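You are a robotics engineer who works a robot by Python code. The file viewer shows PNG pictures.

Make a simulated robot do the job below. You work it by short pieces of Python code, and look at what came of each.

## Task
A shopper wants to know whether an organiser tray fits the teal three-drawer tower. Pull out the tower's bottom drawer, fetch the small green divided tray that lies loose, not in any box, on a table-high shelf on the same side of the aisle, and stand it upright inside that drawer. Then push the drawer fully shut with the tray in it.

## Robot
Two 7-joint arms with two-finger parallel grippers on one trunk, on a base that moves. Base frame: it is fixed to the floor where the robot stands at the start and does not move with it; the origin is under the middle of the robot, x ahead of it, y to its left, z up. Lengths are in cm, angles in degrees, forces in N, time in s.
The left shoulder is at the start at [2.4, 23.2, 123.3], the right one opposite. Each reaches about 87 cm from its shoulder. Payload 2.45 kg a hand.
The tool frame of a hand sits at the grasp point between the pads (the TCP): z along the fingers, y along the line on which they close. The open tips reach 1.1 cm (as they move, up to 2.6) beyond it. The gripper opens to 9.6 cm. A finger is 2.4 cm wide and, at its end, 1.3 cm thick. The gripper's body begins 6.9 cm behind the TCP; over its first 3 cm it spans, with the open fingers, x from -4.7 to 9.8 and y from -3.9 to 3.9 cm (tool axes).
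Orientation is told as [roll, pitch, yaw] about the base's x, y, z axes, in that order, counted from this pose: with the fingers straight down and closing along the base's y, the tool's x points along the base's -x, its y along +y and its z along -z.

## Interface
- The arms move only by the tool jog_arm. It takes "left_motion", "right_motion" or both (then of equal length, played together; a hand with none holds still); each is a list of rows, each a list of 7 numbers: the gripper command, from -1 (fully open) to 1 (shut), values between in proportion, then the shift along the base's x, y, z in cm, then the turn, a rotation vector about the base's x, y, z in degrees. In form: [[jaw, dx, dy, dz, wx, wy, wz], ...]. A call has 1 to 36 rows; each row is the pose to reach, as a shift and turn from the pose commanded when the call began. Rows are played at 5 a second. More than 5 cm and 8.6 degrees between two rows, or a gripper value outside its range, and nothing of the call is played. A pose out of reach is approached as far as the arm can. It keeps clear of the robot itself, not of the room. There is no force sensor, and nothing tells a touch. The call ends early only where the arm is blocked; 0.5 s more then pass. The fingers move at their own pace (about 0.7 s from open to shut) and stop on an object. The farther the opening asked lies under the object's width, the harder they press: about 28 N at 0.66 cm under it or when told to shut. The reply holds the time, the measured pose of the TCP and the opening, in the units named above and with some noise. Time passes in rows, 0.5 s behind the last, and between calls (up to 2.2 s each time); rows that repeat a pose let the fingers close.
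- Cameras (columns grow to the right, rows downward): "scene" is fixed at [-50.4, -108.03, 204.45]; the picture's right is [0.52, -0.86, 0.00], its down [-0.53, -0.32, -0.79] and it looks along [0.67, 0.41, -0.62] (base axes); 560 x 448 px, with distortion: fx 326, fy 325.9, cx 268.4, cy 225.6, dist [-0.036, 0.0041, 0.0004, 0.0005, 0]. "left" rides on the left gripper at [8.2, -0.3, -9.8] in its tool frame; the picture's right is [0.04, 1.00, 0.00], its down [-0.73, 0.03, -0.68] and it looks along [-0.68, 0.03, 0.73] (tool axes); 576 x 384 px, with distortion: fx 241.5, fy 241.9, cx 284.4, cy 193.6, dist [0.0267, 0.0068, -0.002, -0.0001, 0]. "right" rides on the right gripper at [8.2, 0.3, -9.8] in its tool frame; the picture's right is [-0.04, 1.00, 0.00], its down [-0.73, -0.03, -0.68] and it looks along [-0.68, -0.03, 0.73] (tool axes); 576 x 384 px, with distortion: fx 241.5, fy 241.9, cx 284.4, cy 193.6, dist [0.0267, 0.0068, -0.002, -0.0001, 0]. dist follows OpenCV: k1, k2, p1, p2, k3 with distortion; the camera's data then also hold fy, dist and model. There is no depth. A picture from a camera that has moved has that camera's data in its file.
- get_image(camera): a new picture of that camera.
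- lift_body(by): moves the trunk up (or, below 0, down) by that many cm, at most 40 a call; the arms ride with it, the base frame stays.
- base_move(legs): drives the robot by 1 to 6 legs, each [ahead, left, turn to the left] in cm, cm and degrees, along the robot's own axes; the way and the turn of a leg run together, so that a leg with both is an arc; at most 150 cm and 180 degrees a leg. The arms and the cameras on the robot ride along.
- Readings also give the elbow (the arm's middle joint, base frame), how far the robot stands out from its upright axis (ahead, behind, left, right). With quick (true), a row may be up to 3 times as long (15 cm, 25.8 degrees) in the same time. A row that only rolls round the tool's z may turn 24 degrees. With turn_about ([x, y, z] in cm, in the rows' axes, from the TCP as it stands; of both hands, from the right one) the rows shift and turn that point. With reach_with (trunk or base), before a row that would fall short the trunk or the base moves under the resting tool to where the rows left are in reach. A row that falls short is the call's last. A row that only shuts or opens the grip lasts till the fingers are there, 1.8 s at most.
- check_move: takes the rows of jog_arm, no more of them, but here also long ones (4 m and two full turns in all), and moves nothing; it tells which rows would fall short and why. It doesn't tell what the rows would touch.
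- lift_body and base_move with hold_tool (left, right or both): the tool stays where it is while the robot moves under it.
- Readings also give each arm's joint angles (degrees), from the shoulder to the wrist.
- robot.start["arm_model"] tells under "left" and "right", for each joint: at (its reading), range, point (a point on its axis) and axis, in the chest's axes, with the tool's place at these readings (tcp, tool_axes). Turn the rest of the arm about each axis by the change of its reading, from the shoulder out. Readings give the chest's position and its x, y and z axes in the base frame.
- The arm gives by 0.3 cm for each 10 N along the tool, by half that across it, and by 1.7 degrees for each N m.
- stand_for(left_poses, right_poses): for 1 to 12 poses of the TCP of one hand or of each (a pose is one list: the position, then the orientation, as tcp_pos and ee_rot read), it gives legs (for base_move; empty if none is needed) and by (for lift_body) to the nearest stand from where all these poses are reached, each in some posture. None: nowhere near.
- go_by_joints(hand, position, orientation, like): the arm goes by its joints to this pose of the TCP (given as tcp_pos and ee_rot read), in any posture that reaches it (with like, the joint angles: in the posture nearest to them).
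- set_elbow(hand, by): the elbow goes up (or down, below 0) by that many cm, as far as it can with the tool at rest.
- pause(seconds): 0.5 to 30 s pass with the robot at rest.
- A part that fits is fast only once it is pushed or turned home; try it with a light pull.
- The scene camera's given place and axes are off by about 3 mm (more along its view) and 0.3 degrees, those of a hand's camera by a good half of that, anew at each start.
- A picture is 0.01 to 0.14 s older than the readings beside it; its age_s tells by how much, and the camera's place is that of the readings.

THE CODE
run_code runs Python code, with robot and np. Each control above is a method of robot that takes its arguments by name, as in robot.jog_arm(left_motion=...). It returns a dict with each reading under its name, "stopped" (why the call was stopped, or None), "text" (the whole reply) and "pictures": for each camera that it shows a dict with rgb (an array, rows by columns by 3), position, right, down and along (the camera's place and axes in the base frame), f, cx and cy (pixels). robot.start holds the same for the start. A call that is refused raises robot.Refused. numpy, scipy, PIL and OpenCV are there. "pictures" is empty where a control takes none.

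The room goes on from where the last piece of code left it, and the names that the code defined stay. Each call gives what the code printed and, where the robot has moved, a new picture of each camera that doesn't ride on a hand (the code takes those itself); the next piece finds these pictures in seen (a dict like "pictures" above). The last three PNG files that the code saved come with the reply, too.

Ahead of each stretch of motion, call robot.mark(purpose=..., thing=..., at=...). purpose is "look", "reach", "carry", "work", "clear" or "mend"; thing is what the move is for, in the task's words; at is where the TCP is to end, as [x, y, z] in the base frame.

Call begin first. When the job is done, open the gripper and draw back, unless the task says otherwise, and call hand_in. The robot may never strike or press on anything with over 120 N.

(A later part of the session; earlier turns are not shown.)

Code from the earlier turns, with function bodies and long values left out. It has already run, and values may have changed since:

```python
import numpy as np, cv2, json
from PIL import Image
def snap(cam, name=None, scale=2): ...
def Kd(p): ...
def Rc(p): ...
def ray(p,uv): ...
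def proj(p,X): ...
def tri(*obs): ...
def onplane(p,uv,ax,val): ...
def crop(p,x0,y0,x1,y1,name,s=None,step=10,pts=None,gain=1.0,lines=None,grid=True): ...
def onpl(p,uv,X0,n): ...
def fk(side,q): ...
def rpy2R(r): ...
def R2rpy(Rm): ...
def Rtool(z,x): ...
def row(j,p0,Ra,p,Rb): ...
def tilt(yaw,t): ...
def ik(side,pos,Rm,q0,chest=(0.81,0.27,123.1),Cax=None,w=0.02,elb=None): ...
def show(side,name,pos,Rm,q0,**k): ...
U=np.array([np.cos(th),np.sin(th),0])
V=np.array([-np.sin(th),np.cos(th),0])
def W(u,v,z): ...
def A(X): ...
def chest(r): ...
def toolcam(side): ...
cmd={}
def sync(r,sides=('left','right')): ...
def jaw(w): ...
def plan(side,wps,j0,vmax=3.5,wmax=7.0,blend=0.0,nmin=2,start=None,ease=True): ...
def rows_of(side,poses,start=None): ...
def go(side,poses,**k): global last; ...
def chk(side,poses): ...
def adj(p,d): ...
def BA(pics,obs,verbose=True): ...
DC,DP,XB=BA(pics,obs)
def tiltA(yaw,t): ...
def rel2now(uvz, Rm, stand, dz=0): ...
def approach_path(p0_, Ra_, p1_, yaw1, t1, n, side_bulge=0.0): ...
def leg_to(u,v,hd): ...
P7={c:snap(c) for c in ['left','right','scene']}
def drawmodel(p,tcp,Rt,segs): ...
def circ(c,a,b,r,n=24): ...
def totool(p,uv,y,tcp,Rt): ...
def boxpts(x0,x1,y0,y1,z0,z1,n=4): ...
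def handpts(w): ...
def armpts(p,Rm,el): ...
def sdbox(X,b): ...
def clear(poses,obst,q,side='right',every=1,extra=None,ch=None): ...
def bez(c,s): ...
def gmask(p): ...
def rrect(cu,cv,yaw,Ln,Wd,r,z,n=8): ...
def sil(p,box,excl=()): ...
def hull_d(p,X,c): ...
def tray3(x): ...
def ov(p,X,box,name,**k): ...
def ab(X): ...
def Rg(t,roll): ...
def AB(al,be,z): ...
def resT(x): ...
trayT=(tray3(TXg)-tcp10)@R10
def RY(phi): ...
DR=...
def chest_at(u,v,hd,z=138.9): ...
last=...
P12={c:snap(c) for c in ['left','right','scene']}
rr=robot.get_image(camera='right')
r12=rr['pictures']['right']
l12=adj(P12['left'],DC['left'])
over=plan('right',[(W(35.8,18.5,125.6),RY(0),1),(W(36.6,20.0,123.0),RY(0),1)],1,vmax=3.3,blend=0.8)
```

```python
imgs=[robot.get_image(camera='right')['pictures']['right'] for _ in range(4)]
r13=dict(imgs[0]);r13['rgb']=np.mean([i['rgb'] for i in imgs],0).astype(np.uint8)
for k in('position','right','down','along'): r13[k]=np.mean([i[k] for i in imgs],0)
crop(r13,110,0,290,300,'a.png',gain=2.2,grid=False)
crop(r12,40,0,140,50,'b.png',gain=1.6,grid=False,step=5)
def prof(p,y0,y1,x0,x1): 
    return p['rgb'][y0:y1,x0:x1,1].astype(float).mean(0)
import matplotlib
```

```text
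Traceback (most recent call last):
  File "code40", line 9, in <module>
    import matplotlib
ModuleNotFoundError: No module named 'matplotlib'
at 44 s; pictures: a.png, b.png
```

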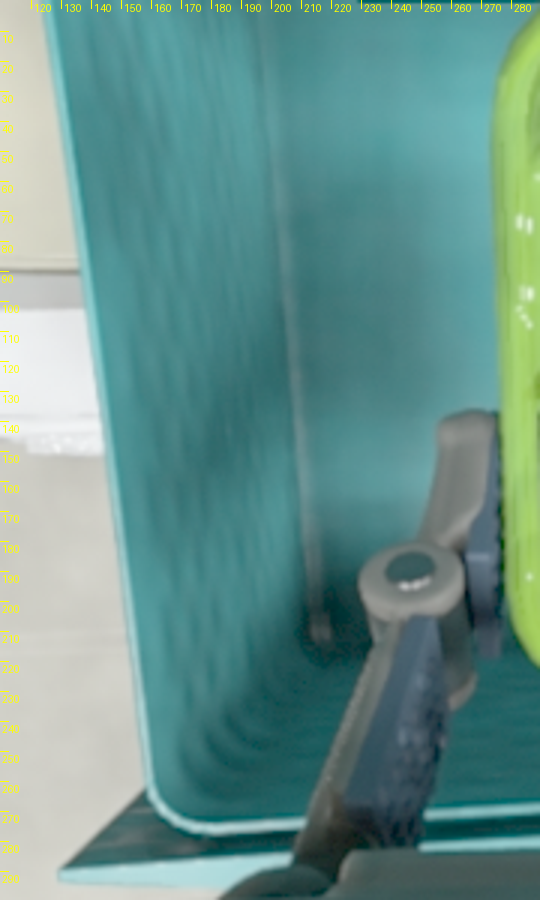

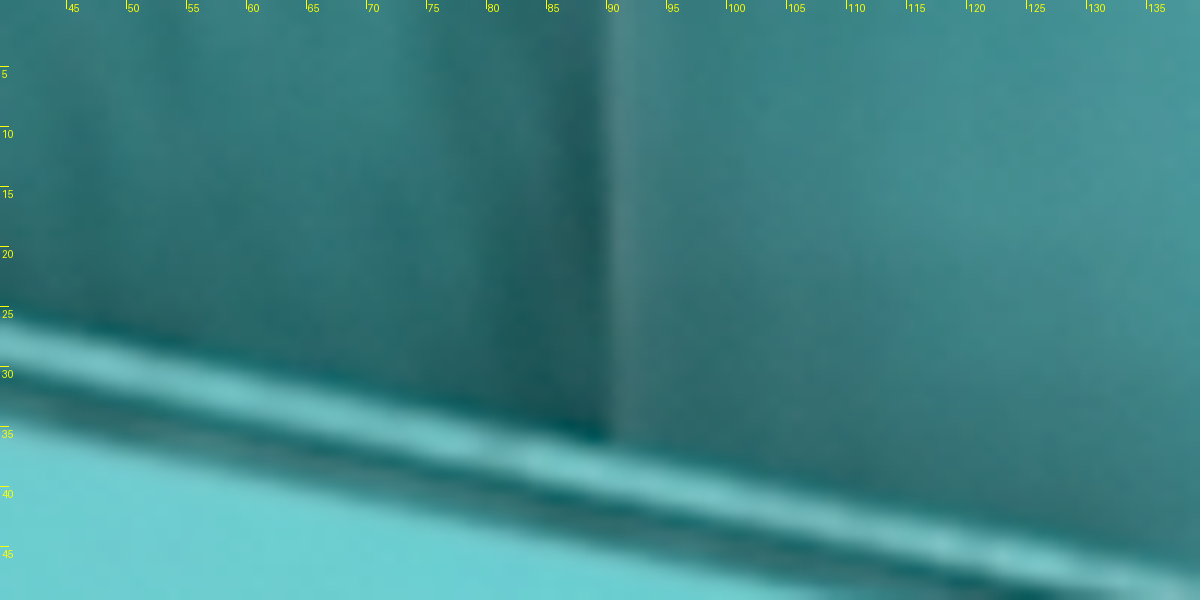

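```python
for y in (8,24): print('r12',y,dict(zip(range(84,104),prof(r12,y-4,y+4,84,104).round(0).astype(int).tolist())))
for y in (30,80,130,180): print('r13',y,dict(zip(range(194,222),prof(r13,y-4,y+4,194,222).round(0).astype(int).tolist())))
```

```text
r12 8 {84: 61, 85: 57, 86: 54, 87: 51, 88: 50, 89: 54, 90: 68, 91: 82, 92: 84, 93: 82, 94: 82, 95: 81, 96: 80, 97: 79, 98: 79, 99: 80, 100: 80, 101: 82, 102: 83, 103: 84}
r12 24 {84: 48, 85: 48, 86: 48, 87: 47, 88: 46, 89: 46, 90: 54, 91: 70, 92: 74, 93: 71, 94: 69, 95: 68, 96: 67, 97: 67, 98: 67, 99: 68, 100: 68, 101: 70, 102: 70, 103: 72}
r13 30 {194: 82, 195: 75, 196: 72, 197: 72, 198: 77, 199: 80, 200: 80, 201: 79, 202: 75, 203: 72, 204: 70, 205: 70, 206: 70, 207: 71, 208: 72, 209: 73, 210: 74, 211: 74, 212: 74, 213: 74, 214: 75, 215: 76, 216: 78, 217: 79, 218: 80, 219: 81, 220: 82, 221: 83}
r13 80 {194: 67, 195: 68, 196: 67, 197: 65, 198: 61, 199: 59, 200: 57, 201: 54, 202: 56, 203: 62, 204: 64, 205: 62, 206: 58, 207: 54, 208: 52, 209: 50, 210: 50, 211: 50, 212: 50, 213: 50, 214: 51, 215: 52, 216: 53, 217: 54, 218: 54, 219: 55, 220: 55, 221: 55}
r13 130 {194: 40, 195: 41, 196: 40, 197: 40, 198: 40, 199: 41, 200: 40, 201: 40, 202: 40, 203: 40, 204: 40, 205: 39, 206: 42, 207: 50, 208: 54, 209: 54, 210: 49, 211: 46, 212: 44, 213: 44, 214: 44, 215: 44, 216: 45, 217: 46, 218: 48, 219: 48, 220: 48, 221: 49}
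r13 180 {194: 63, 195: 63, 196: 68, 197: 72, 198: 72, 199: 70, 200: 70, 201: 73, 202: 74, 203: 72, 204: 69, 205: 66, 206: 62, 207: 57, 208: 48, 209: 44, 210: 46, 211: 50, 212: 49, 213: 45, 214: 44, 215: 43, 216: 40, 217: 36, 218: 35, 219: 35, 220: 36, 221: 37}
at 44 s; pictures: none, as the robot has not moved
```

```python
def line_vz(o):
    Am=[];b=[]
    for p,uv in o:
        d=A(ray(p,uv));c=A(p['position']);n=np.array([-d[2],d[1]]);n/=np.linalg.norm(n);Am.append(n);b.append(n@c[1:])
    x=np.linalg.lstsq(np.array(Am),np.array(b),rcond=None)[0];return x,np.array(Am)@x-b
for nm,f in [('raw',lambda p:p),('adj',lambda p:adj(p,DC['right']))]:
    a,b=f(r12),f(r13)
    print(nm,'highlight',line_vz([(a,(91.7,8)),(a,(91.8,24)),(b,(204,80)),(b,(208.4,130))]))
    print(nm,'edge',line_vz([(a,(90,8)),(a,(90.3,24)),(b,(202.3,80)),(b,(206.5,130))]))
    print('  shelf edge',A(onplane(b,(100,88),2,97.7)),'wall top',A(onplane(b,(128,30),2,116.7)),A(onplane(b,(155,220),2,116.7)),'front wall',A(onplane(b,(190,274),2,116.7)),A(onplane(b,(500,258),2,116.7)),'R',A(onplane(b,(564,225),2,116.7)),'panel corner',A(onplane(b,(129.5,292),2,117.7)))
    print('  floor corner',A(onplane(b,(216,212),2,99.3)))
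# the floor's edge in the scene camera
crop(P7['scene'],125,175,175,215,'a.png',gain=1.4,grid=False,step=5)
```

```text
raw highlight (array([ 28.79, 100.22]), array([ 0.  , -0.  , -0.02,  0.02]))
raw edge (array([ 29.05, 100.11]), array([-0.01,  0.01,  0.  , -0.  ]))
  shelf edge [47.9  43.55 97.7 ] wall top [ 46.57  29.61 116.7 ] [ 33.43  29.45 116.7 ] front wall [ 28.85  27.22 116.7 ] [ 28.83   1.24 116.7 ] R [ 31.52  -3.75 116.7 ] panel corner [ 28.23  31.35 117.7 ]
  floor corner [29.98 28.81 99.3 ]
adj highlight (array([ 28.56, 100.64]), array([ 0.  , -0.  , -0.02,  0.02]))
adj edge (array([ 28.83, 100.53]), array([-0.01,  0.01, -0.  ,  0.  ]))
  shelf edge [47.87 43.61 97.7 ] wall top [ 46.65  29.58 116.7 ] [ 33.19  29.41 116.7 ] front wall [ 28.51  27.12 116.7 ] [ 28.52   0.54 116.7 ] R [ 31.27  -4.54 116.7 ] panel corner [ 27.85  31.37 117.7 ]
  floor corner [29.73 28.68 99.3 ]
at 44 s; pictures: a.png
```

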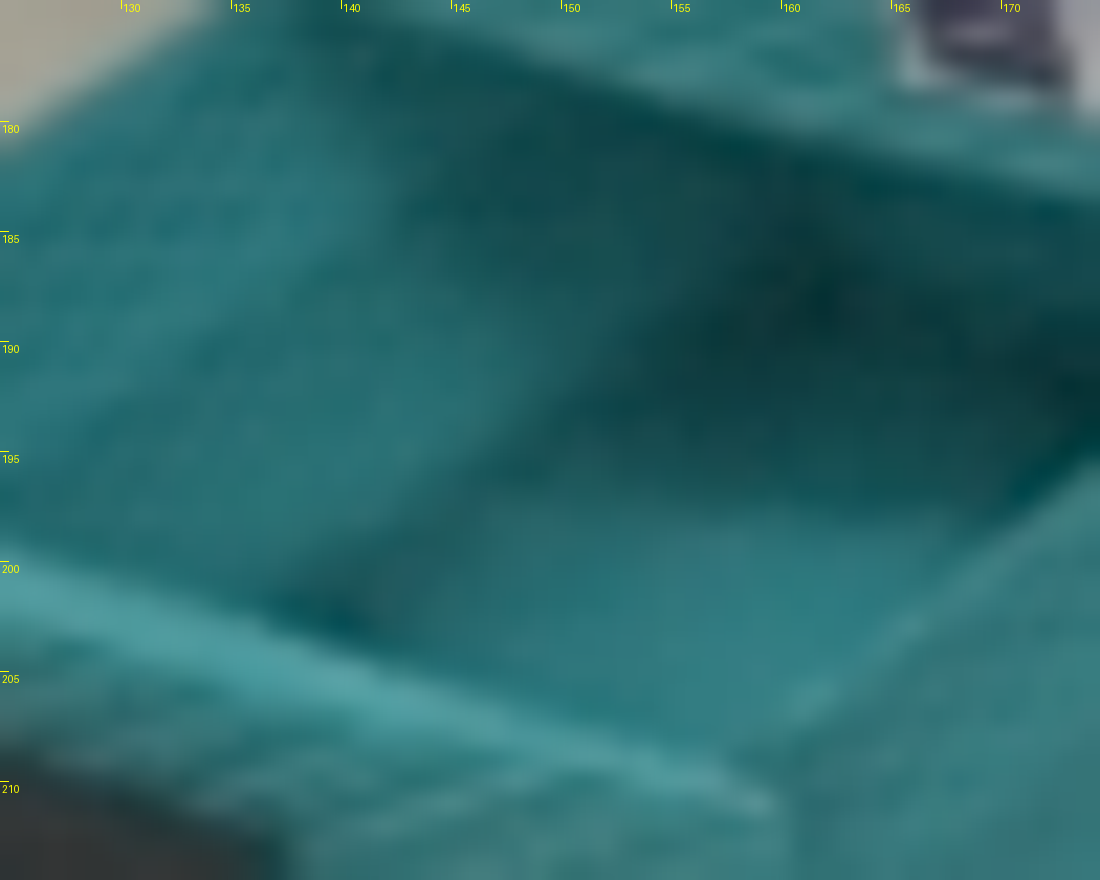

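```python
DR['front']=[26.3,28.7,-6,32,98.8,117.8];DR['sideL']=[28,65,29.0,29.8,98.8,116.9];DR['sideR']=[28,65,-3.9,-3.0,98.8,116.9]
cmd['right']=(np.array(last['right_tcp_pos']),cmd['right'][1])
dn=plan('right',[(W(37.6,20,117.3),RY(0),1),(W(41.3,20,113),RY(0),1),(W(44.2,20,108.5),RY(0),1),(W(44.8,20,105.7),RY(0),1)],1,vmax=2.4,blend=0.6)
qn=np.array(last['right_joint angles'])
q=clear(dn+[(W(44.8,20,104.6),RY(0),1)],DR,qn,extra=trayT)
for ez in (122,126,130,134):
    q2_,e,pts=ik('right',W(44.8,20,104.6),RY(0),q,elb=ez,w=0.001,**chest(last));print(ez,q2_.round(0),A(pts[3]).round(0),round(sdbox(A(armpts(W(44.8,20,104.6),RY(0),pts[3])),DR['front']),1))
chk('right',dn)
```

```text
0 [ 36.9  19.9 121.6] elb [ 19. -10. 137.] e0.0 [(3.0, 'tray', 'tower'), (6.0, 'tray', 'front'), (6.0, 'tray', 'sideR')]
1 [ 37.3  19.9 119.4] elb [ 19. -10. 136.] e0.0 [(2.6, 'tray', 'tower'), (5.2, 'body', 'front'), (5.2, 'tray', 'sideR')]
2 [ 37.9  20.  117.3] elb [ 19. -10. 135.] e0.0 [(2.1, 'tray', 'tower'), (3.2, 'body', 'front'), (4.9, 'tray', 'sideR')]
3 [ 39.2  20.  115.5] elb [ 19.  -9. 134.] e0.0 [(2.3, 'body', 'front'), (2.4, 'tray', 'tower'), (4.9, 'tray', 'sideR')]
4 [ 40.6  20.  113.8] elb [ 19.  -9. 133.] e0.0 [(2.6, 'body', 'front'), (4.0, 'tray', 'tower'), (4.4, 'cam', 'h2')]
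5 [ 42.  20. 112.] elb [ 19.  -8. 132.] e0.0 [(2.6, 'body', 'front'), (4.1, 'cam', 'h2'), (4.6, 'body', 'sideL')]
6 [ 43.2  20.  110.1] elb [ 18.  -7. 132.] e0.0 [(3.6, 'body', 'front'), (3.6, 'cam', 'tower'), (4.5, 'body', 'sideL')]
7 [ 44.2  20.  108.1] elb [ 18.  -6. 131.] e0.0 [(2.6, 'cam', 'tower'), (3.9, 'body', 'front'), (4.0, 'arm', 'front')]
8 [ 44.6  20.  106.5] elb [ 18.  -6. 130.] e0.0 [(2.2, 'cam', 'tower'), (2.8, 'arm', 'front'), (3.6, 'body', 'front')]
9 [ 44.8  20.  105.7] elb [ 18.  -5. 130.] e0.0 [(2.0, 'cam', 'tower'), (2.2, 'arm', 'front'), (3.7, 'body', 'front')]
10 [ 44.8  20.  104.6] elb [ 17.  -5. 129.] e0.0 [(1.3, 'arm', 'front'), (2.0, 'cam', 'tower'), (3.7, 'body', 'front')]
122 [  57.    8.  -56.   57. -164.   78.   58.] [ 14.  -4. 122.] -0.1
126 [  65.   12.  -75.   57. -148.   74.   67.] [ 16.  -5. 126.] 0.7
130 [  74.   13.  -94.   57. -135.   68.   75.] [ 18.  -5. 130.] 1.5
134 [  83.   11. -112.   57. -121.   61.   81.] [ 18.  -4. 134.] 2.1
every row is in reach
at 44 s; pictures: scene
```

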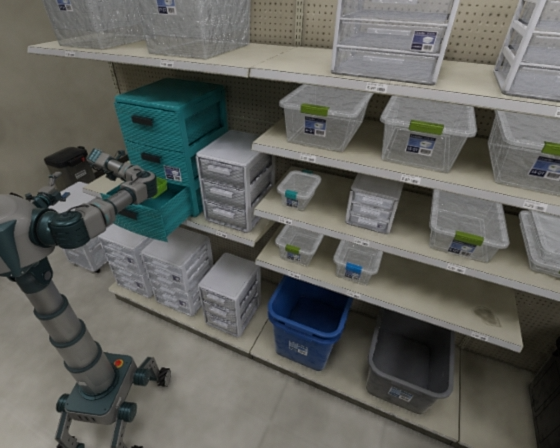

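```python
dn[-1]=(W(44.8,20,105.9),RY(0),1)
robot.mark(purpose='carry',thing='the small green divided tray',at=[float(v) for v in W(44.8,20,104.9)])
go('right',dn)
def avgpic(cam,n=4):
    im=[robot.get_image(camera=cam)['pictures'][cam] for _ in range(n)]
    p=dict(im[0]);p['rgb']=np.mean([i['rgb'] for i in im],0).astype(np.uint8)
    for k in('position','right','down','along'): p[k]=np.mean([i[k] for i in im],0)
    return p
r14=avgpic('right');l14=avgpic('left')
crop(r14,0,0,576,384,'a.png',gain=1.6,grid=False,step=20);crop(l14,150,150,330,300,'b.png',gain=1.8,grid=False)
```

```text
stopped: None
clock: 46.7
left_tcp_pos: [10.93, 38.71, 128.24]
left_ee_rot: [89.8, -0.2, -64.9]
left_opening: 9.59
left_joint angles: [38.5, 38.3, -63.8, 141.6, -32.2, -87.3, -22.4]
left_elbow: [-24.58, 55.04, 117.85]
right_tcp_pos: [42.67, 24.27, 105.93]
right_ee_rot: [5.9, 33.7, -170.7]
right_opening: 0.76
right_joint angles: [72.9, 15.2, -88.1, 61.2, -137.8, 72.0, 73.1]
right_elbow: [18.17, -4.04, 129.81]
right joints allow a turn about the tool's z of: [110.0, -260.0]
trunk travel left (down, up): [-56.2, 0.5]
robot x, y, heading: [-25.29, 7.85, 24.9]
stands out: [72.2, 30.3, 50.0, 36.2]
chest position: [-24.94, 7.97, 139.47]
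chest axes: [[0.9065, 0.4221, -0.0035], [-0.4221, 0.9065, -0.0006], [0.0029, 0.002, 1.0]]
uvz right [ 44.9   19.83 105.93] cmd [ 44.8  20.  105.9]
at 47 s; pictures: scene, a.png, b.png
```

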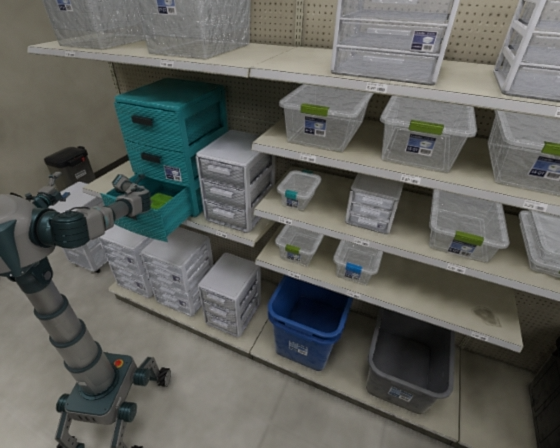

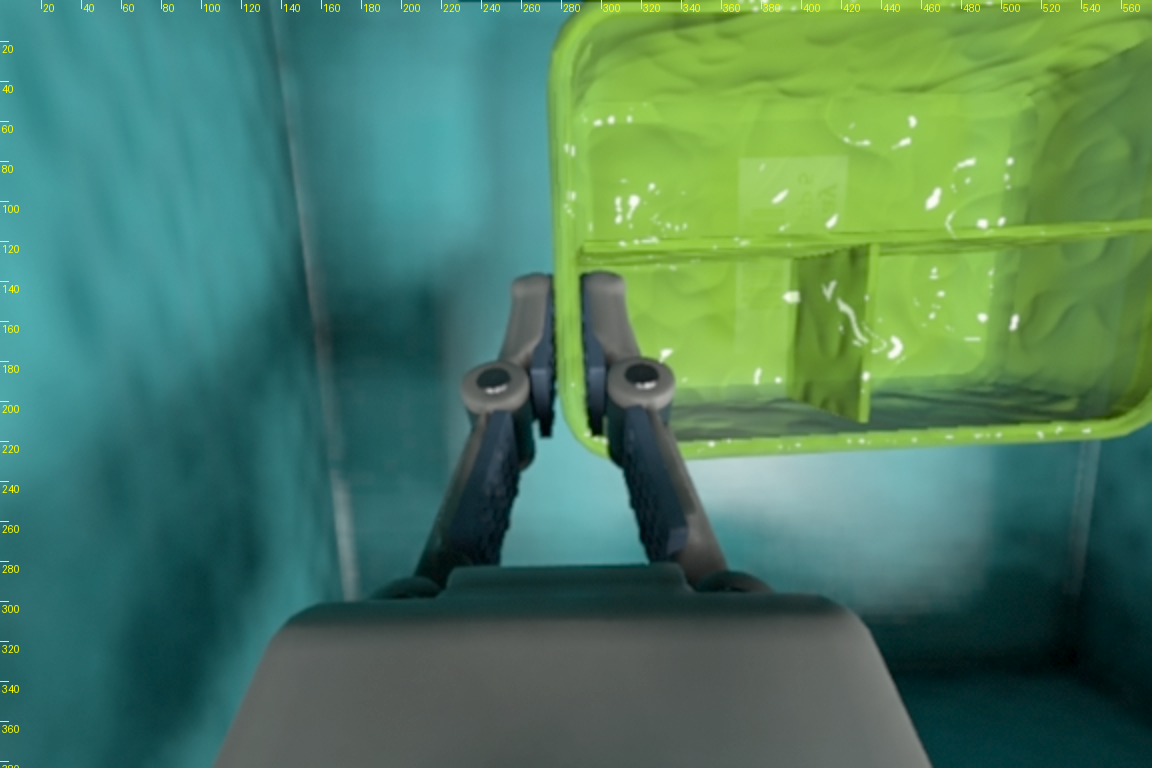

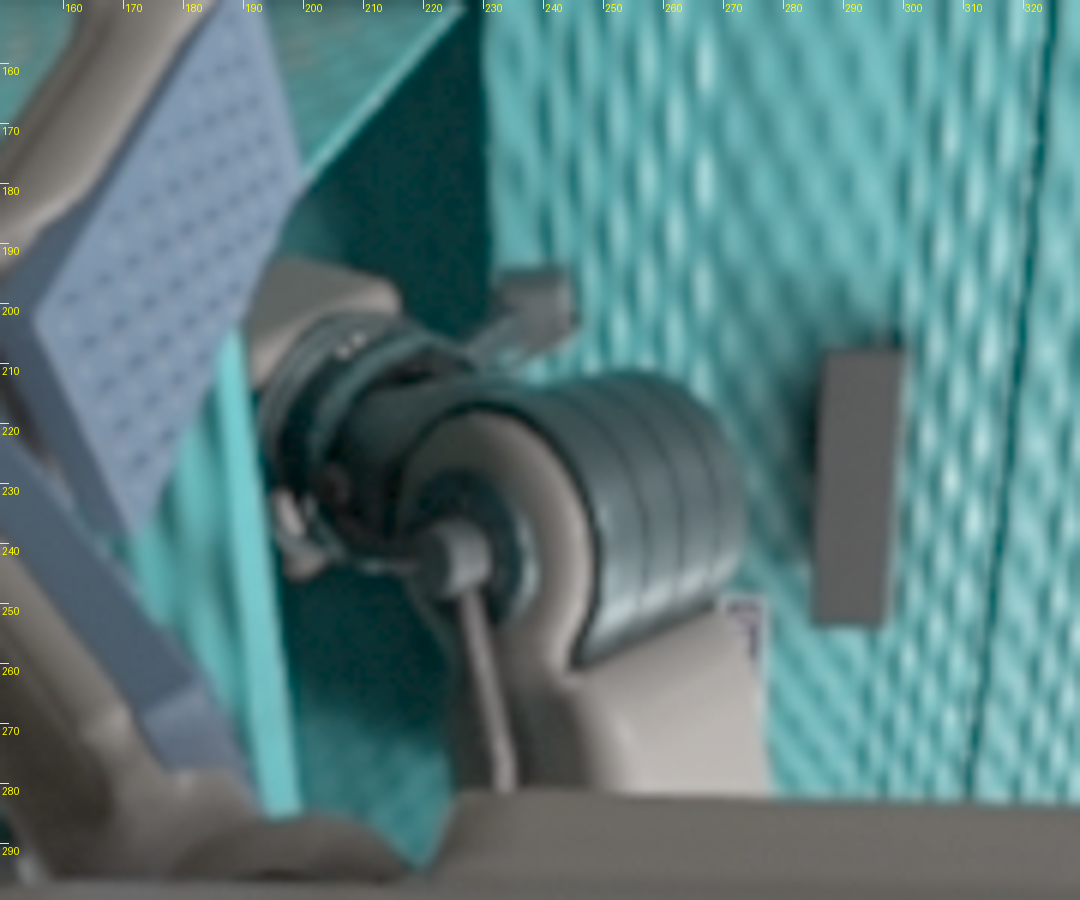

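```python
def peak(p,y,x0,x1,ch=0):
    pr=p['rgb'][y-4:y+5,x0:x1,ch].astype(float).mean(0);pr-=np.linspace(pr[0],pr[-1],len(pr));w=np.clip(pr-pr.max()*0.4,0,None)
    return (float((w*np.arange(x0,x1)).sum()/w.sum()),y)
lp=[peak(r14,40,132,153),peak(r14,100,138,160),peak(r14,160,147,170),peak(r14,270,160,183)];rp=[peak(r14,235,532,554),peak(r14,280,527,549)]
l13=[peak(r13,80,197,212),peak(r13,130,201,216)]
print(lp,rp,l13)
for nm,f in [('raw',lambda p:p),('adj',lambda p:adj(p,DC['right']))]:
    a,b,c=f(r12),f(r13),f(r14)
    print(nm,line_vz([(a,(91.7,8)),(a,(91.8,24))]+[(c,x) for x in lp[1:]]),line_vz([(b,x) for x in l13]+[(c,x) for x in lp[1:]]))
    for z in (99.3,99.8,100.3):
        vl=np.mean([A(onplane(c,x,2,z))[1] for x in lp[2:]]);vr=np.mean([A(onplane(c,x,2,z))[1] for x in rp]);print('  ',z,round(vl,2),round(vr,2),'mid',round((vl+vr)/2,2))
tcp=np.array(last['right_tcp_pos']);Rn=rpy2R(last['right_ee_rot']);T=A(trayT@Rn.T+tcp)[64:];print('tray bottom',T[:,2].min(),T[:,2].max(),T.min(0),T.max(0))
```

```text
[(142.25295508274232, 40), (149.9703418456965, 100), (158.8414038205242, 160), (171.84985207100593, 270)] [(543.3055026509497, 235), (539.4359225840199, 280)] [(204.29621736814065, 80), (208.39259995033527, 130)]
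raw (array([ 27.81, 101.68]), array([ 0.  ,  0.  , -0.09,  0.01,  0.08])) (array([29.14, 98.63]), array([ 0.  , -0.01, -0.1 ,  0.01,  0.1 ]))
   99.3 28.79 -2.9 mid 12.95
   99.8 28.57 -2.29 mid 13.14
   100.3 28.36 -1.68 mid 13.34
adj (array([ 27.53, 102.18]), array([ 0.  ,  0.  , -0.09,  0.01,  0.08])) (array([28.94, 98.96]), array([-0.  , -0.  , -0.11,  0.01,  0.1 ]))
   99.3 28.73 -3.67 mid 12.53
   99.8 28.51 -3.06 mid 12.73
   100.3 28.3 -2.46 mid 12.92
tray bottom 100.81601065370154 100.83508988215863 [ 42.9    2.95 100.82] [ 53.11  18.58 100.84]
at 47 s; pictures: none, as the robot has not moved
```

```python
go('right',[(W(44.9,20,105.35),RY(0),1),(W(44.9,20,104.95),RY(0),1),(W(44.9,20,104.75),RY(0),1)])
r15=avgpic('right');l15=avgpic('left')
def shift(a,b,box):
    x0,y0,x1,y1=box
    g=lambda p:cv2.GaussianBlur(p['rgb'][y0:y1,x0:x1,:2].astype(np.float32).mean(2),(0,0),0.8)
    M=np.eye(2,3,dtype=np.float32)
    try: cc,M=cv2.findTransformECC(g(a),g(b),M,cv2.MOTION_TRANSLATION,(3,100,1e-6))
    except Exception as e: return None
    return M[:,2].round(2),round(cc,3)
for n,bx_ in [('far corner',(535,185,576,235)),('cross',(410,108,455,140)),('near corner',(268,2,305,45))]: print(n,shift(r14,r15,bx_))
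print('drawer corner in left cam',shift(l14,l15,(0,160,40,200)),'tower',shift(l14,l15,(400,130,440,175)))
crop(r15,0,0,576,384,'a.png',gain=1.6,grid=False,step=20);crop(l15,150,150,330,300,'b.png',gain=1.8,grid=False)
```

```text
stopped: None
clock: 47.6
left_tcp_pos: [10.92, 38.71, 128.24]
left_ee_rot: [89.8, -0.1, -64.9]
left_opening: 9.59
left_joint angles: [38.5, 38.3, -63.8, 141.6, -32.2, -87.3, -22.4]
left_elbow: [-24.58, 55.04, 117.85]
right_tcp_pos: [42.72, 24.32, 104.74]
right_ee_rot: [5.8, 33.8, -170.6]
right_opening: 0.76
right_joint angles: [72.0, 14.5, -88.4, 59.4, -138.4, 70.5, 73.0]
right_elbow: [17.75, -3.98, 129.11]
right joints allow a turn about the tool's z of: [110.0, -260.0]
trunk travel left (down, up): [-56.2, 0.5]
robot x, y, heading: [-25.29, 7.85, 24.9]
stands out: [72.3, 30.3, 50.0, 35.8]
chest position: [-24.95, 7.96, 139.47]
chest axes: [[0.9065, 0.4221, -0.0034], [-0.4221, 0.9065, -0.0006], [0.0028, 0.0019, 1.0]]
uvz right [ 44.96  19.88 104.74] cmd [ 44.9   20.   104.75]
far corner (array([0.32, 0.14], dtype=float32), 0.968)
cross (array([-0.  ,  0.14], dtype=float32), 0.994)
near corner (array([0.17, 0.02], dtype=float32), 0.992)
drawer corner in left cam (array([0.11, 0.13], dtype=float32), 0.995) tower (array([-0.02, -0.09], dtype=float32), 1.0)
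at 48 s; pictures: scene, a.png, b.png
```

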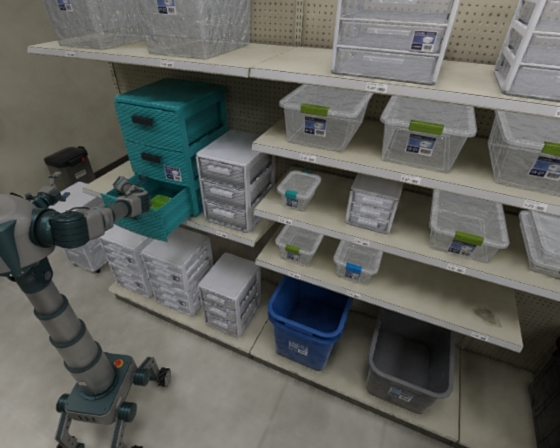

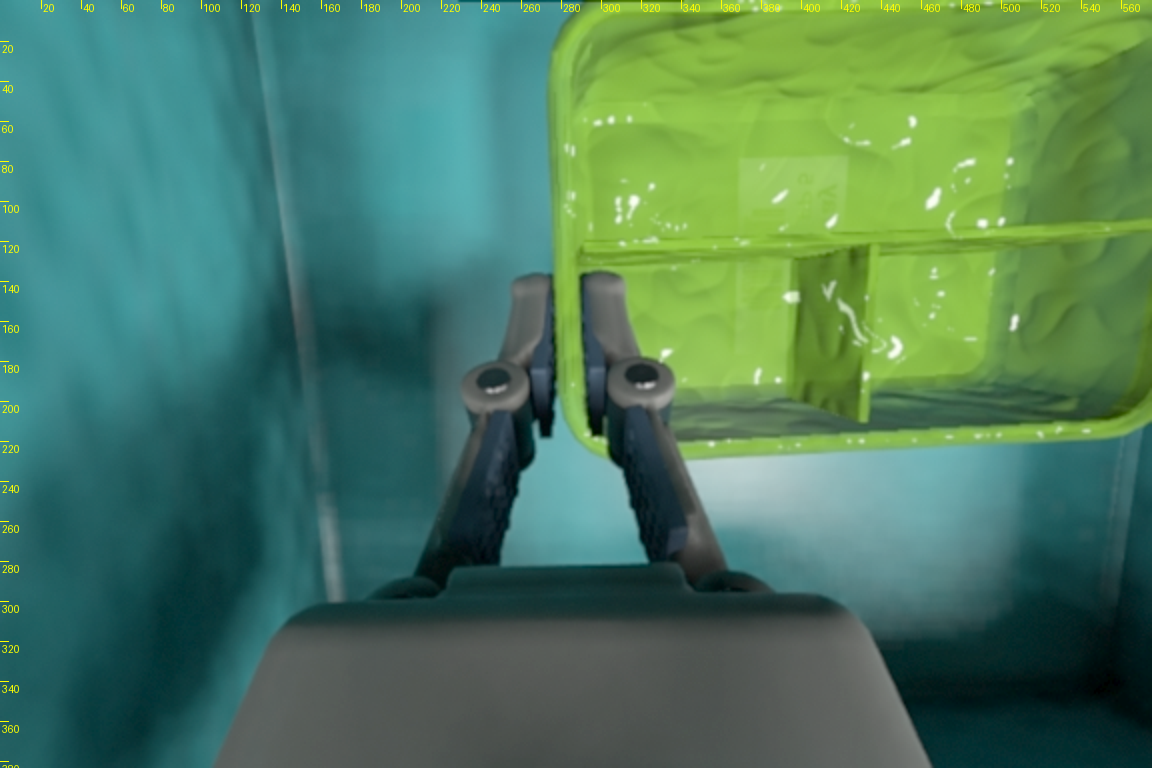

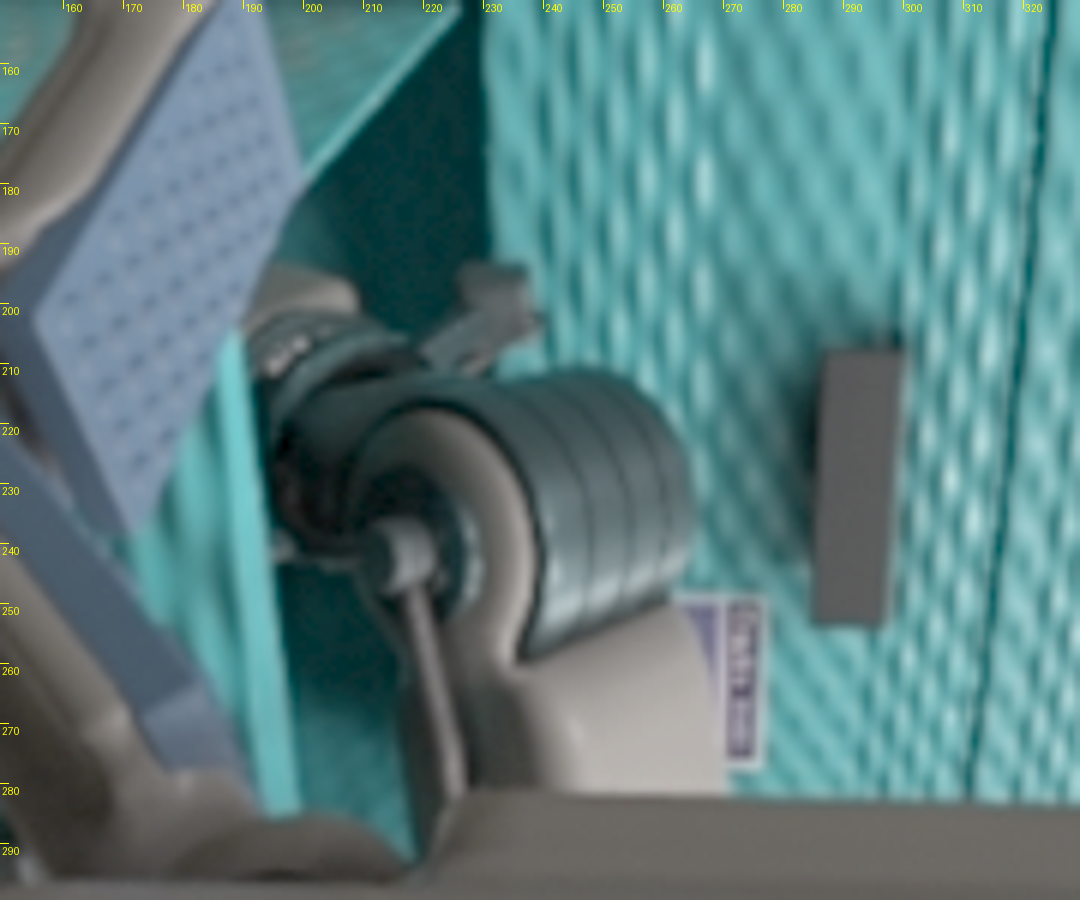

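```python
lp5=[peak(r15,40,123,144),peak(r15,100,131,153),peak(r15,160,140,163),peak(r15,275,153,176)];rp5=[peak(r15,240,551,573),peak(r15,285,546,568)]
print(lp5,rp5)
for z in (98.8,99.2,99.6,100,100.4):
    w=[]
    for c,l_,r_ in((r14,lp,rp),(r15,lp5,rp5)):
        vl=np.mean([A(onplane(c,x,2,z))[1] for x in l_[1:]]);vr=np.mean([A(onplane(c,x,2,z))[1] for x in r_]);w.append((round(vl,2),round(vr,2),round(vl-vr,2)))
    print(z,np.array(w).tolist())
print(A(r14['position']),A(r15['position']))
Image.fromarray(np.vstack([r14['rgb'][:240,260:],r15['rgb'][:240,260:]])).resize((948,1440),Image.BICUBIC).save('a.png')
```

```text
[(132.48950575490858, 40), (140.74315321983715, 100), (149.42817966630102, 160), (164.6731791652043, 275)] [(561.8083283951946, 240), (556.1628795922701, 285)]
98.8 [[29.06, -3.5, 32.57], [29.18, -3.61, 32.78]]
99.2 [[28.89, -3.02, 31.91], [28.99, -3.09, 32.08]]
99.6 [[28.71, -2.53, 31.25], [28.8, -2.57, 31.38]]
100 [[28.54, -2.05, 30.59], [28.62, -2.06, 30.67]]
100.4 [[28.37, -1.56, 29.93], [28.43, -1.54, 29.97]]
[ 46.    20.49 118.55] [ 46.19  20.43 117.44]
at 48 s; pictures: a.png
```

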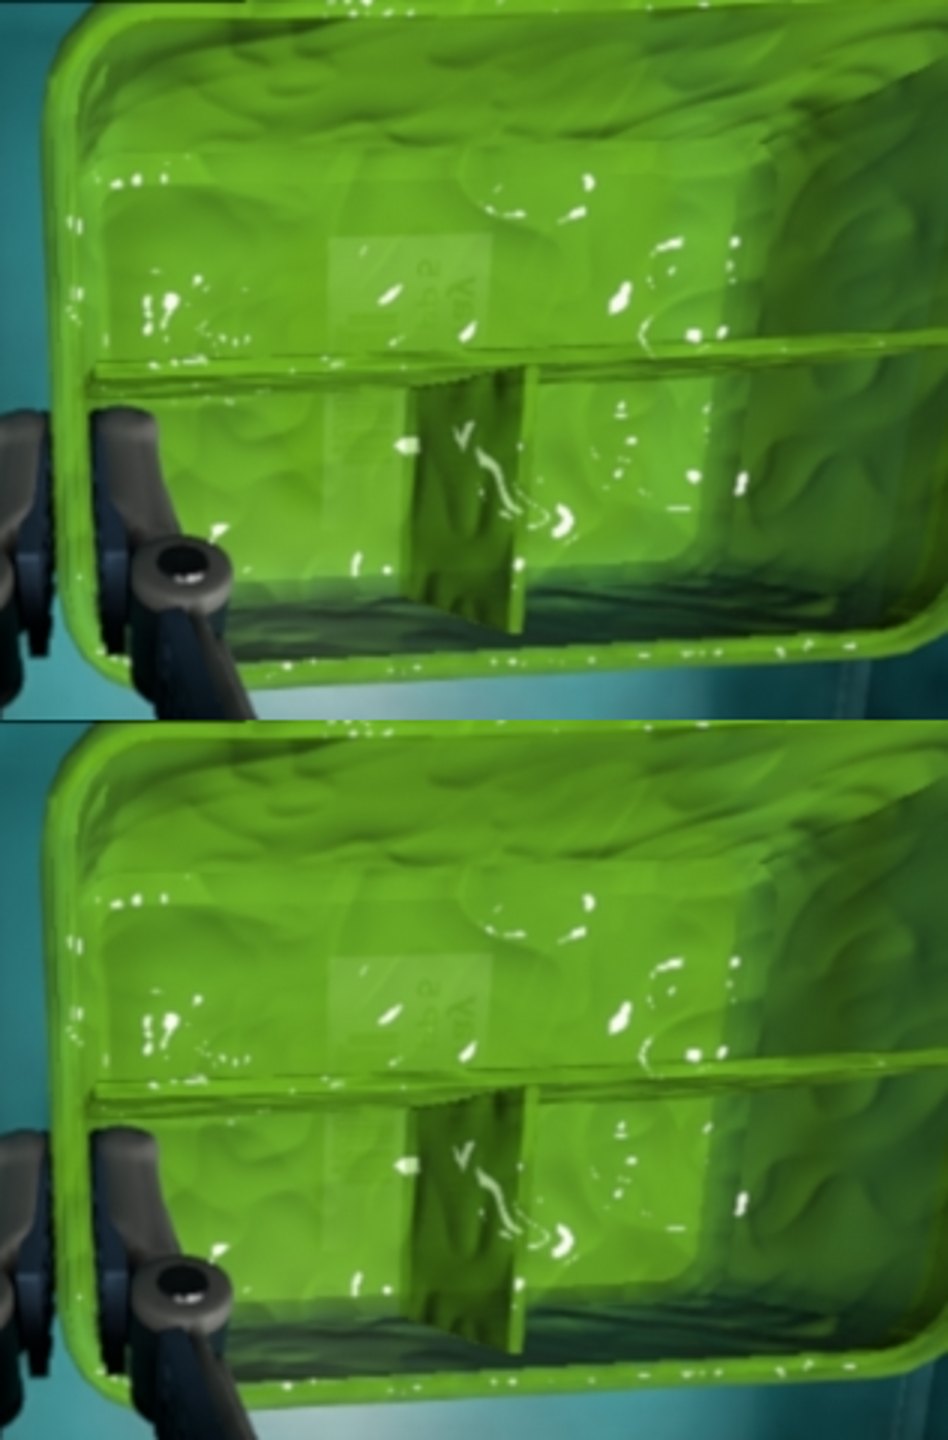

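```python
go('right',[(W(44.9,20,104.5),RY(0),1),(W(44.9,20,104.36),RY(0),1)])
r16=avgpic('right');l16=avgpic('left')
for n,bx_ in [('far corner',(535,185,576,235)),('cross',(410,108,455,140)),('far divider',(520,100,576,130)),('near corner',(268,2,305,45))]: print(n,shift(r15,r16,bx_))
print('drawer corner in left cam',shift(l15,l16,(0,160,40,200)),'tower',shift(l15,l16,(400,130,440,175)))
print([peak(r16,100,128,150),peak(r16,160,137,160),peak(r16,275,150,173)],[peak(r16,285,552,575)])
crop(r16,0,0,576,384,'a.png',gain=1.6,grid=False,step=20);crop(l16,150,150,330,300,'b.png',gain=1.8,grid=False)
```

```text
stopped: None
clock: 48.4
left_tcp_pos: [10.89, 38.71, 128.25]
left_ee_rot: [89.9, -0.1, -65.0]
left_opening: 9.59
left_joint angles: [38.5, 38.3, -63.8, 141.5, -32.2, -87.3, -22.4]
left_elbow: [-24.31, 55.11, 117.89]
right_tcp_pos: [42.72, 24.39, 104.62]
right_ee_rot: [6.3, 33.8, -170.5]
right_opening: 0.76
right_joint angles: [71.8, 14.1, -88.6, 58.8, -138.6, 70.4, 73.0]
right_elbow: [17.64, -3.71, 128.93]
right joints allow a turn about the tool's z of: [110.0, -260.0]
trunk travel left (down, up): [-56.2, 0.5]
robot x, y, heading: [-25.29, 7.85, 24.9]
stands out: [72.3, 30.3, 50.0, 35.5]
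chest position: [-25.0, 7.95, 139.47]
chest axes: [[0.9065, 0.4221, -0.003], [-0.4222, 0.9065, -0.0007], [0.0024, 0.0019, 1.0]]
uvz right [ 44.97  19.95 104.62] cmd [ 44.9   20.   104.36]
far corner (array([2.32, 0.26], dtype=float32), 0.987)
cross (array([ 0.69, -0.11], dtype=float32), 0.993)
far divider (array([ 1.93, -0.31], dtype=float32), 0.959)
near corner (array([ 0.03, -0.21], dtype=float32), 0.993)
drawer corner in left cam (array([ 0.07, -0.11], dtype=float32), 0.993) tower (array([-0.23, -0.12], dtype=float32), 0.998)
[(139.8317799158148, 100), (147.5146406168646, 160), (162.512580742076, 275)] [(560.9052897179419, 285)]
at 48 s; pictures: scene, a.png, b.png
```

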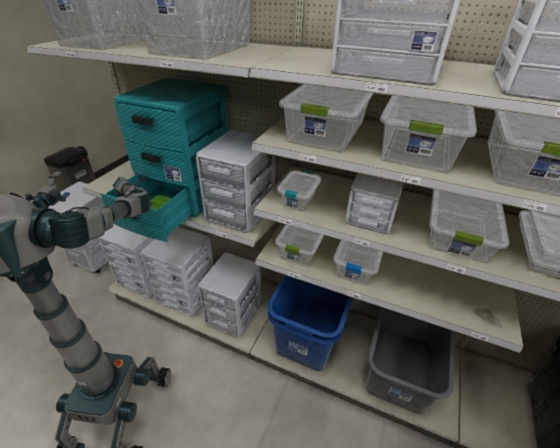

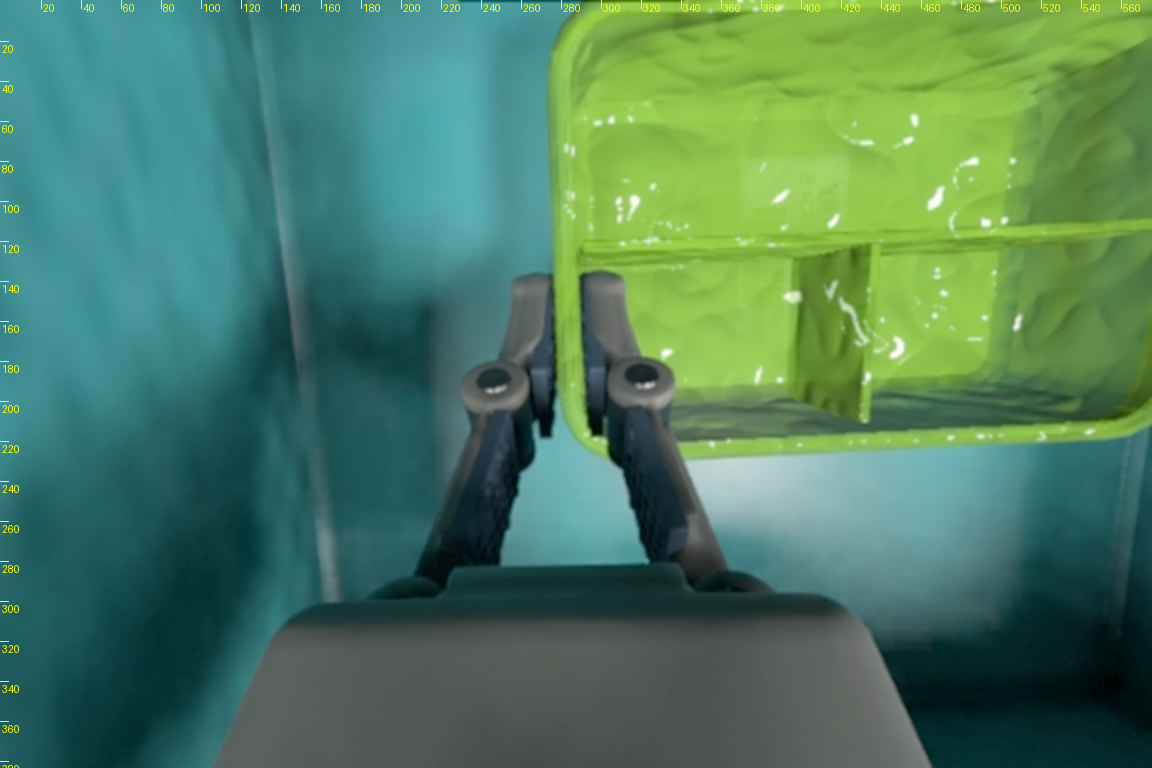

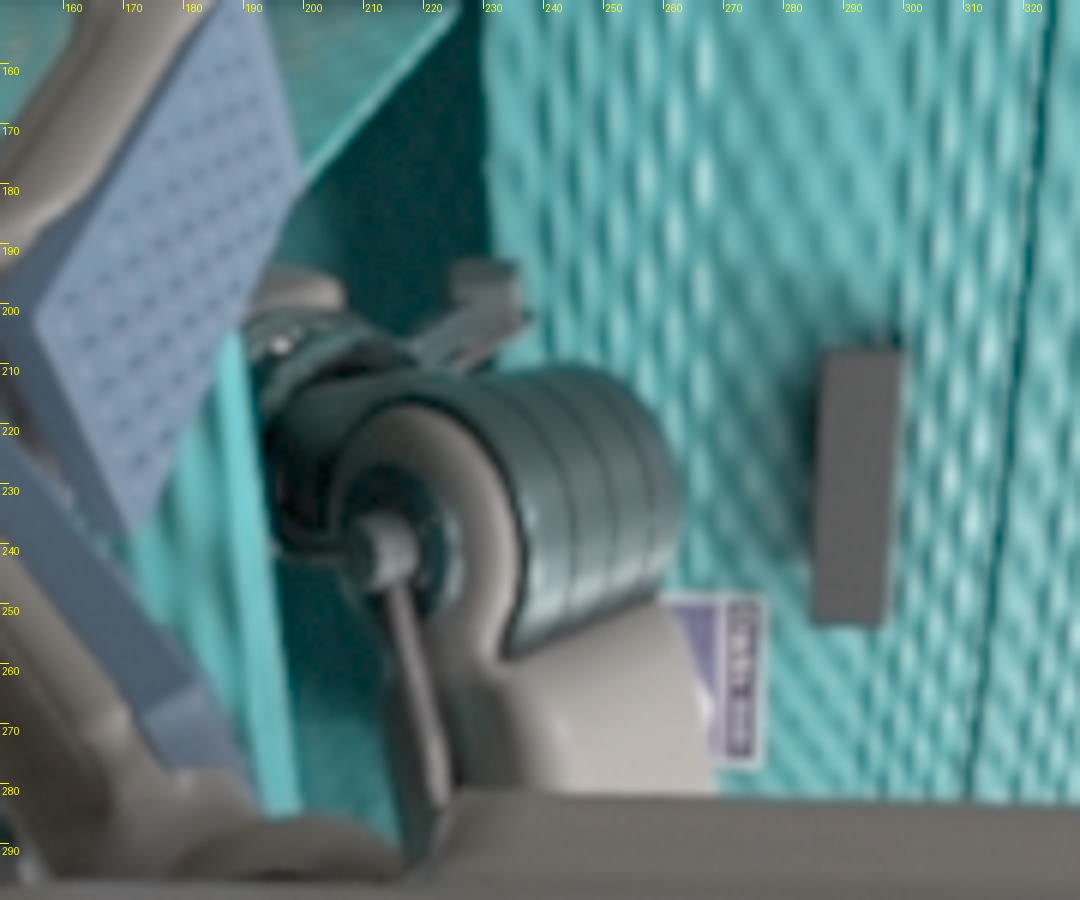

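```python
pl0=W(44.9,20,104.6)
up=[(W(44.9,20,104.55),RY(0),jaw(3.0))]
rest=plan('right',[(W(43.3,20.15,108.3),RY(0),jaw(3.0)),(W(40.0,19.6,115.5),RY(0),jaw(3.0)),(W(34.5,17.5,123.3),tiltA(3,38),jaw(1.5))],jaw(3.0),vmax=3.2,blend=0.6,start=(pl0,RY(0)))
q=clear(up+rest,DR,np.array(last['right_joint angles']))
for yaw in (0,12):
    print('yaw',yaw)
    RP=tiltA(yaw,50)
    nx=plan('right',[(W(20.5,13,123.3),tiltA(yaw,48),1),(W(18.5,13,113.0),RP,1),(W(21,13,112.6),RP,1),(W(44.8,13,112.6),RP,1)],jaw(1.5),vmax=3.2,blend=0.7,start=rest[-1][:2])
    qq=q.copy()
    for i,(p,Rm,j) in enumerate(nx):
        qq,e,pts=ik('right',p,Rm,qq,**chest(last))
        if i%3==0 or i==len(nx)-1: print(i,qq.round(0),round(e,2),A(p).round(0),A(pts[3]).round(0))
    chk('right',up+rest+nx)
```

```text
0 [ 44.9  20.  104.6] elb [ 17.  -5. 129.] e0.0 [(1.2, 'arm', 'front'), (1.9, 'cam', 'tower'), (3.8, 'body', 'front')]
1 [ 44.3  20.1 106. ] elb [ 18.  -6. 129.] e0.0 [(2.3, 'arm', 'front'), (2.5, 'cam', 'tower'), (3.2, 'body', 'front')]
2 [ 43.1  20.1 108.6] elb [ 18.  -7. 131.] e0.0 [(3.3, 'body', 'front'), (3.7, 'cam', 'tower'), (4.0, 'arm', 'front')]
3 [ 42.   19.9 111.2] elb [ 19.  -8. 132.] e0.0 [(2.4, 'body', 'front'), (4.6, 'body', 'sideL'), (4.7, 'cam', 'h2')]
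4 [ 40.8  19.7 113.8] elb [ 19.  -9. 133.] e0.0 [(2.7, 'body', 'front'), (4.2, 'cam', 'h2'), (5.1, 'body', 'sideL')]
5 [ 39.4  19.4 116.2] elb [ 19. -10. 134.] e0.0 [(2.9, 'body', 'front'), (5.5, 'cam', 'h2'), (5.7, 'fing', 'sideL')]
6 [ 37.9  18.8 118.5] elb [ 19. -12. 135.] e0.0 [(4.2, 'body', 'front'), (6.7, 'fing', 'front'), (6.8, 'fing', 'sideL')]
7 [ 36.3  18.2 120.8] elb [ 19. -13. 135.] e0.0 [(6.4, 'body', 'front'), (6.5, 'fing', 'front'), (8.4, 'fing', 'sideL')]
8 [ 35.1  17.7 122.5] elb [ 19. -14. 136.] e0.0 [(6.6, 'fing', 'front'), (8.0, 'body', 'front'), (9.6, 'fing', 'sideL')]
9 [ 34.5  17.5 123.3] elb [ 19. -15. 136.] e0.0 [(6.7, 'fing', 'front'), (8.7, 'body', 'front'), (10.1, 'fing', 'sideL')]
yaw 0
0 [  83.   31.  -82.  107. -134.   96.   87.] 0.0 [ 33.  17. 123.] [ 19. -15. 136.]
3 [  81.   33.  -84.  127. -140.  110.  102.] 0.0 [ 24.  14. 123.] [ 19. -16. 135.]
6 [  77.   30.  -95.  134. -150.  114.  113.] 0.0 [ 19.  13. 118.] [ 19. -15. 132.]
9 [  74.   32. -100.  126. -157.  105.  112.] 0.0 [ 23.  13. 113.] [ 18. -16. 131.]
12 [  77.   35.  -99.  113. -155.   90.  104.] 0.0 [ 32.  13. 113.] [ 18. -18. 132.]
15 [  79.   34.  -97.   95. -152.   76.   95.] 0.0 [ 41.  13. 113.] [ 18. -17. 133.]
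17 [  79.   32.  -97.   88. -151.   71.   91.] 0.0 [ 45.  13. 113.] [ 19. -16. 133.]
every row is in reach
yaw 12
0 [  83.   31.  -82.  107. -134.   95.   86.] 0.0 [ 33.  17. 123.] [ 19. -16. 136.]
3 [  81.   37.  -84.  130. -141.  102.   95.] 0.0 [ 24.  14. 123.] [ 18. -19. 135.]
6 [  75.   37.  -93.  138. -155.  105.  102.] 0.0 [ 19.  13. 118.] [ 18. -19. 132.]
9 [  72.   39.  -98.  130. -163.   95.  101.] 0.0 [ 23.  13. 113.] [ 17. -20. 130.]
12 [  75.   41.  -96.  116. -158.   80.   93.] 0.0 [ 32.  13. 113.] [ 17. -22. 132.]
15 [  77.   39.  -95.   98. -153.   66.   85.] 0.0 [ 41.  13. 113.] [ 18. -20. 133.]
17 [  78.   37.  -95.   91. -151.   61.   81.] 0.0 [ 45.  13. 113.] [ 18. -19. 133.]
every row is in reach
at 48 s; pictures: scene
```

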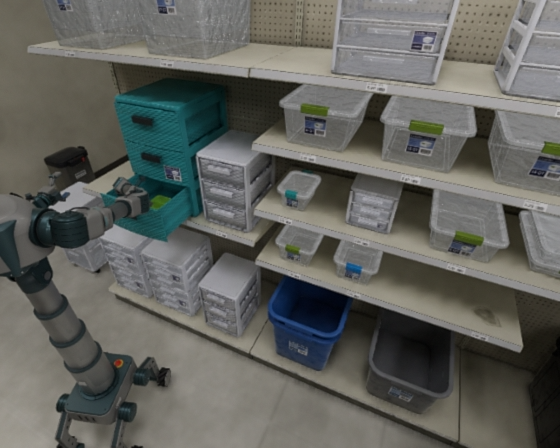

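```python
robot.mark(purpose='clear',thing='the small green divided tray',at=[float(v) for v in rest[-1][0]])
go('right',[(cmd['right'][0],cmd['right'][1],jaw(3.0))]+rest)
P17={c:snap(c) for c in ['left','right']}
crop(robot.get_image(camera='scene')['pictures']['scene'],85,140,215,250,'c.png',gain=1.6,grid=False)
```

```text
stopped: None
clock: 51.9
left_tcp_pos: [10.93, 38.66, 128.25]
left_ee_rot: [89.8, -0.1, -65.0]
left_opening: 9.59
left_joint angles: [38.3, 38.4, -63.9, 141.4, -32.4, -87.1, -22.2]
left_elbow: [-24.76, 55.17, 118.07]
right_tcp_pos: [32.47, 20.84, 123.32]
right_ee_rot: [-0.1, 37.8, -171.2]
right_opening: 1.94
right_joint angles: [83.5, 30.7, -81.3, 103.2, -132.1, 93.8, 84.5]
right_elbow: [20.34, -13.25, 136.37]
right joints allow a turn about the tool's z of: [110.0, -280.0]
trunk travel left (down, up): [-56.2, 0.5]
robot x, y, heading: [-25.3, 7.85, 24.9]
stands out: [61.3, 30.4, 50.0, 44.8]
chest position: [-25.0, 7.85, 139.57]
chest axes: [[0.9065, 0.4221, -0.0028], [-0.4221, 0.9065, -0.0002], [0.0025, 0.0014, 1.0]]
uvz right [ 34.41  17.45 123.32] cmd [ 34.5  17.5 123.3]
at 52 s; pictures: scene, left.png, right.png, c.png
```

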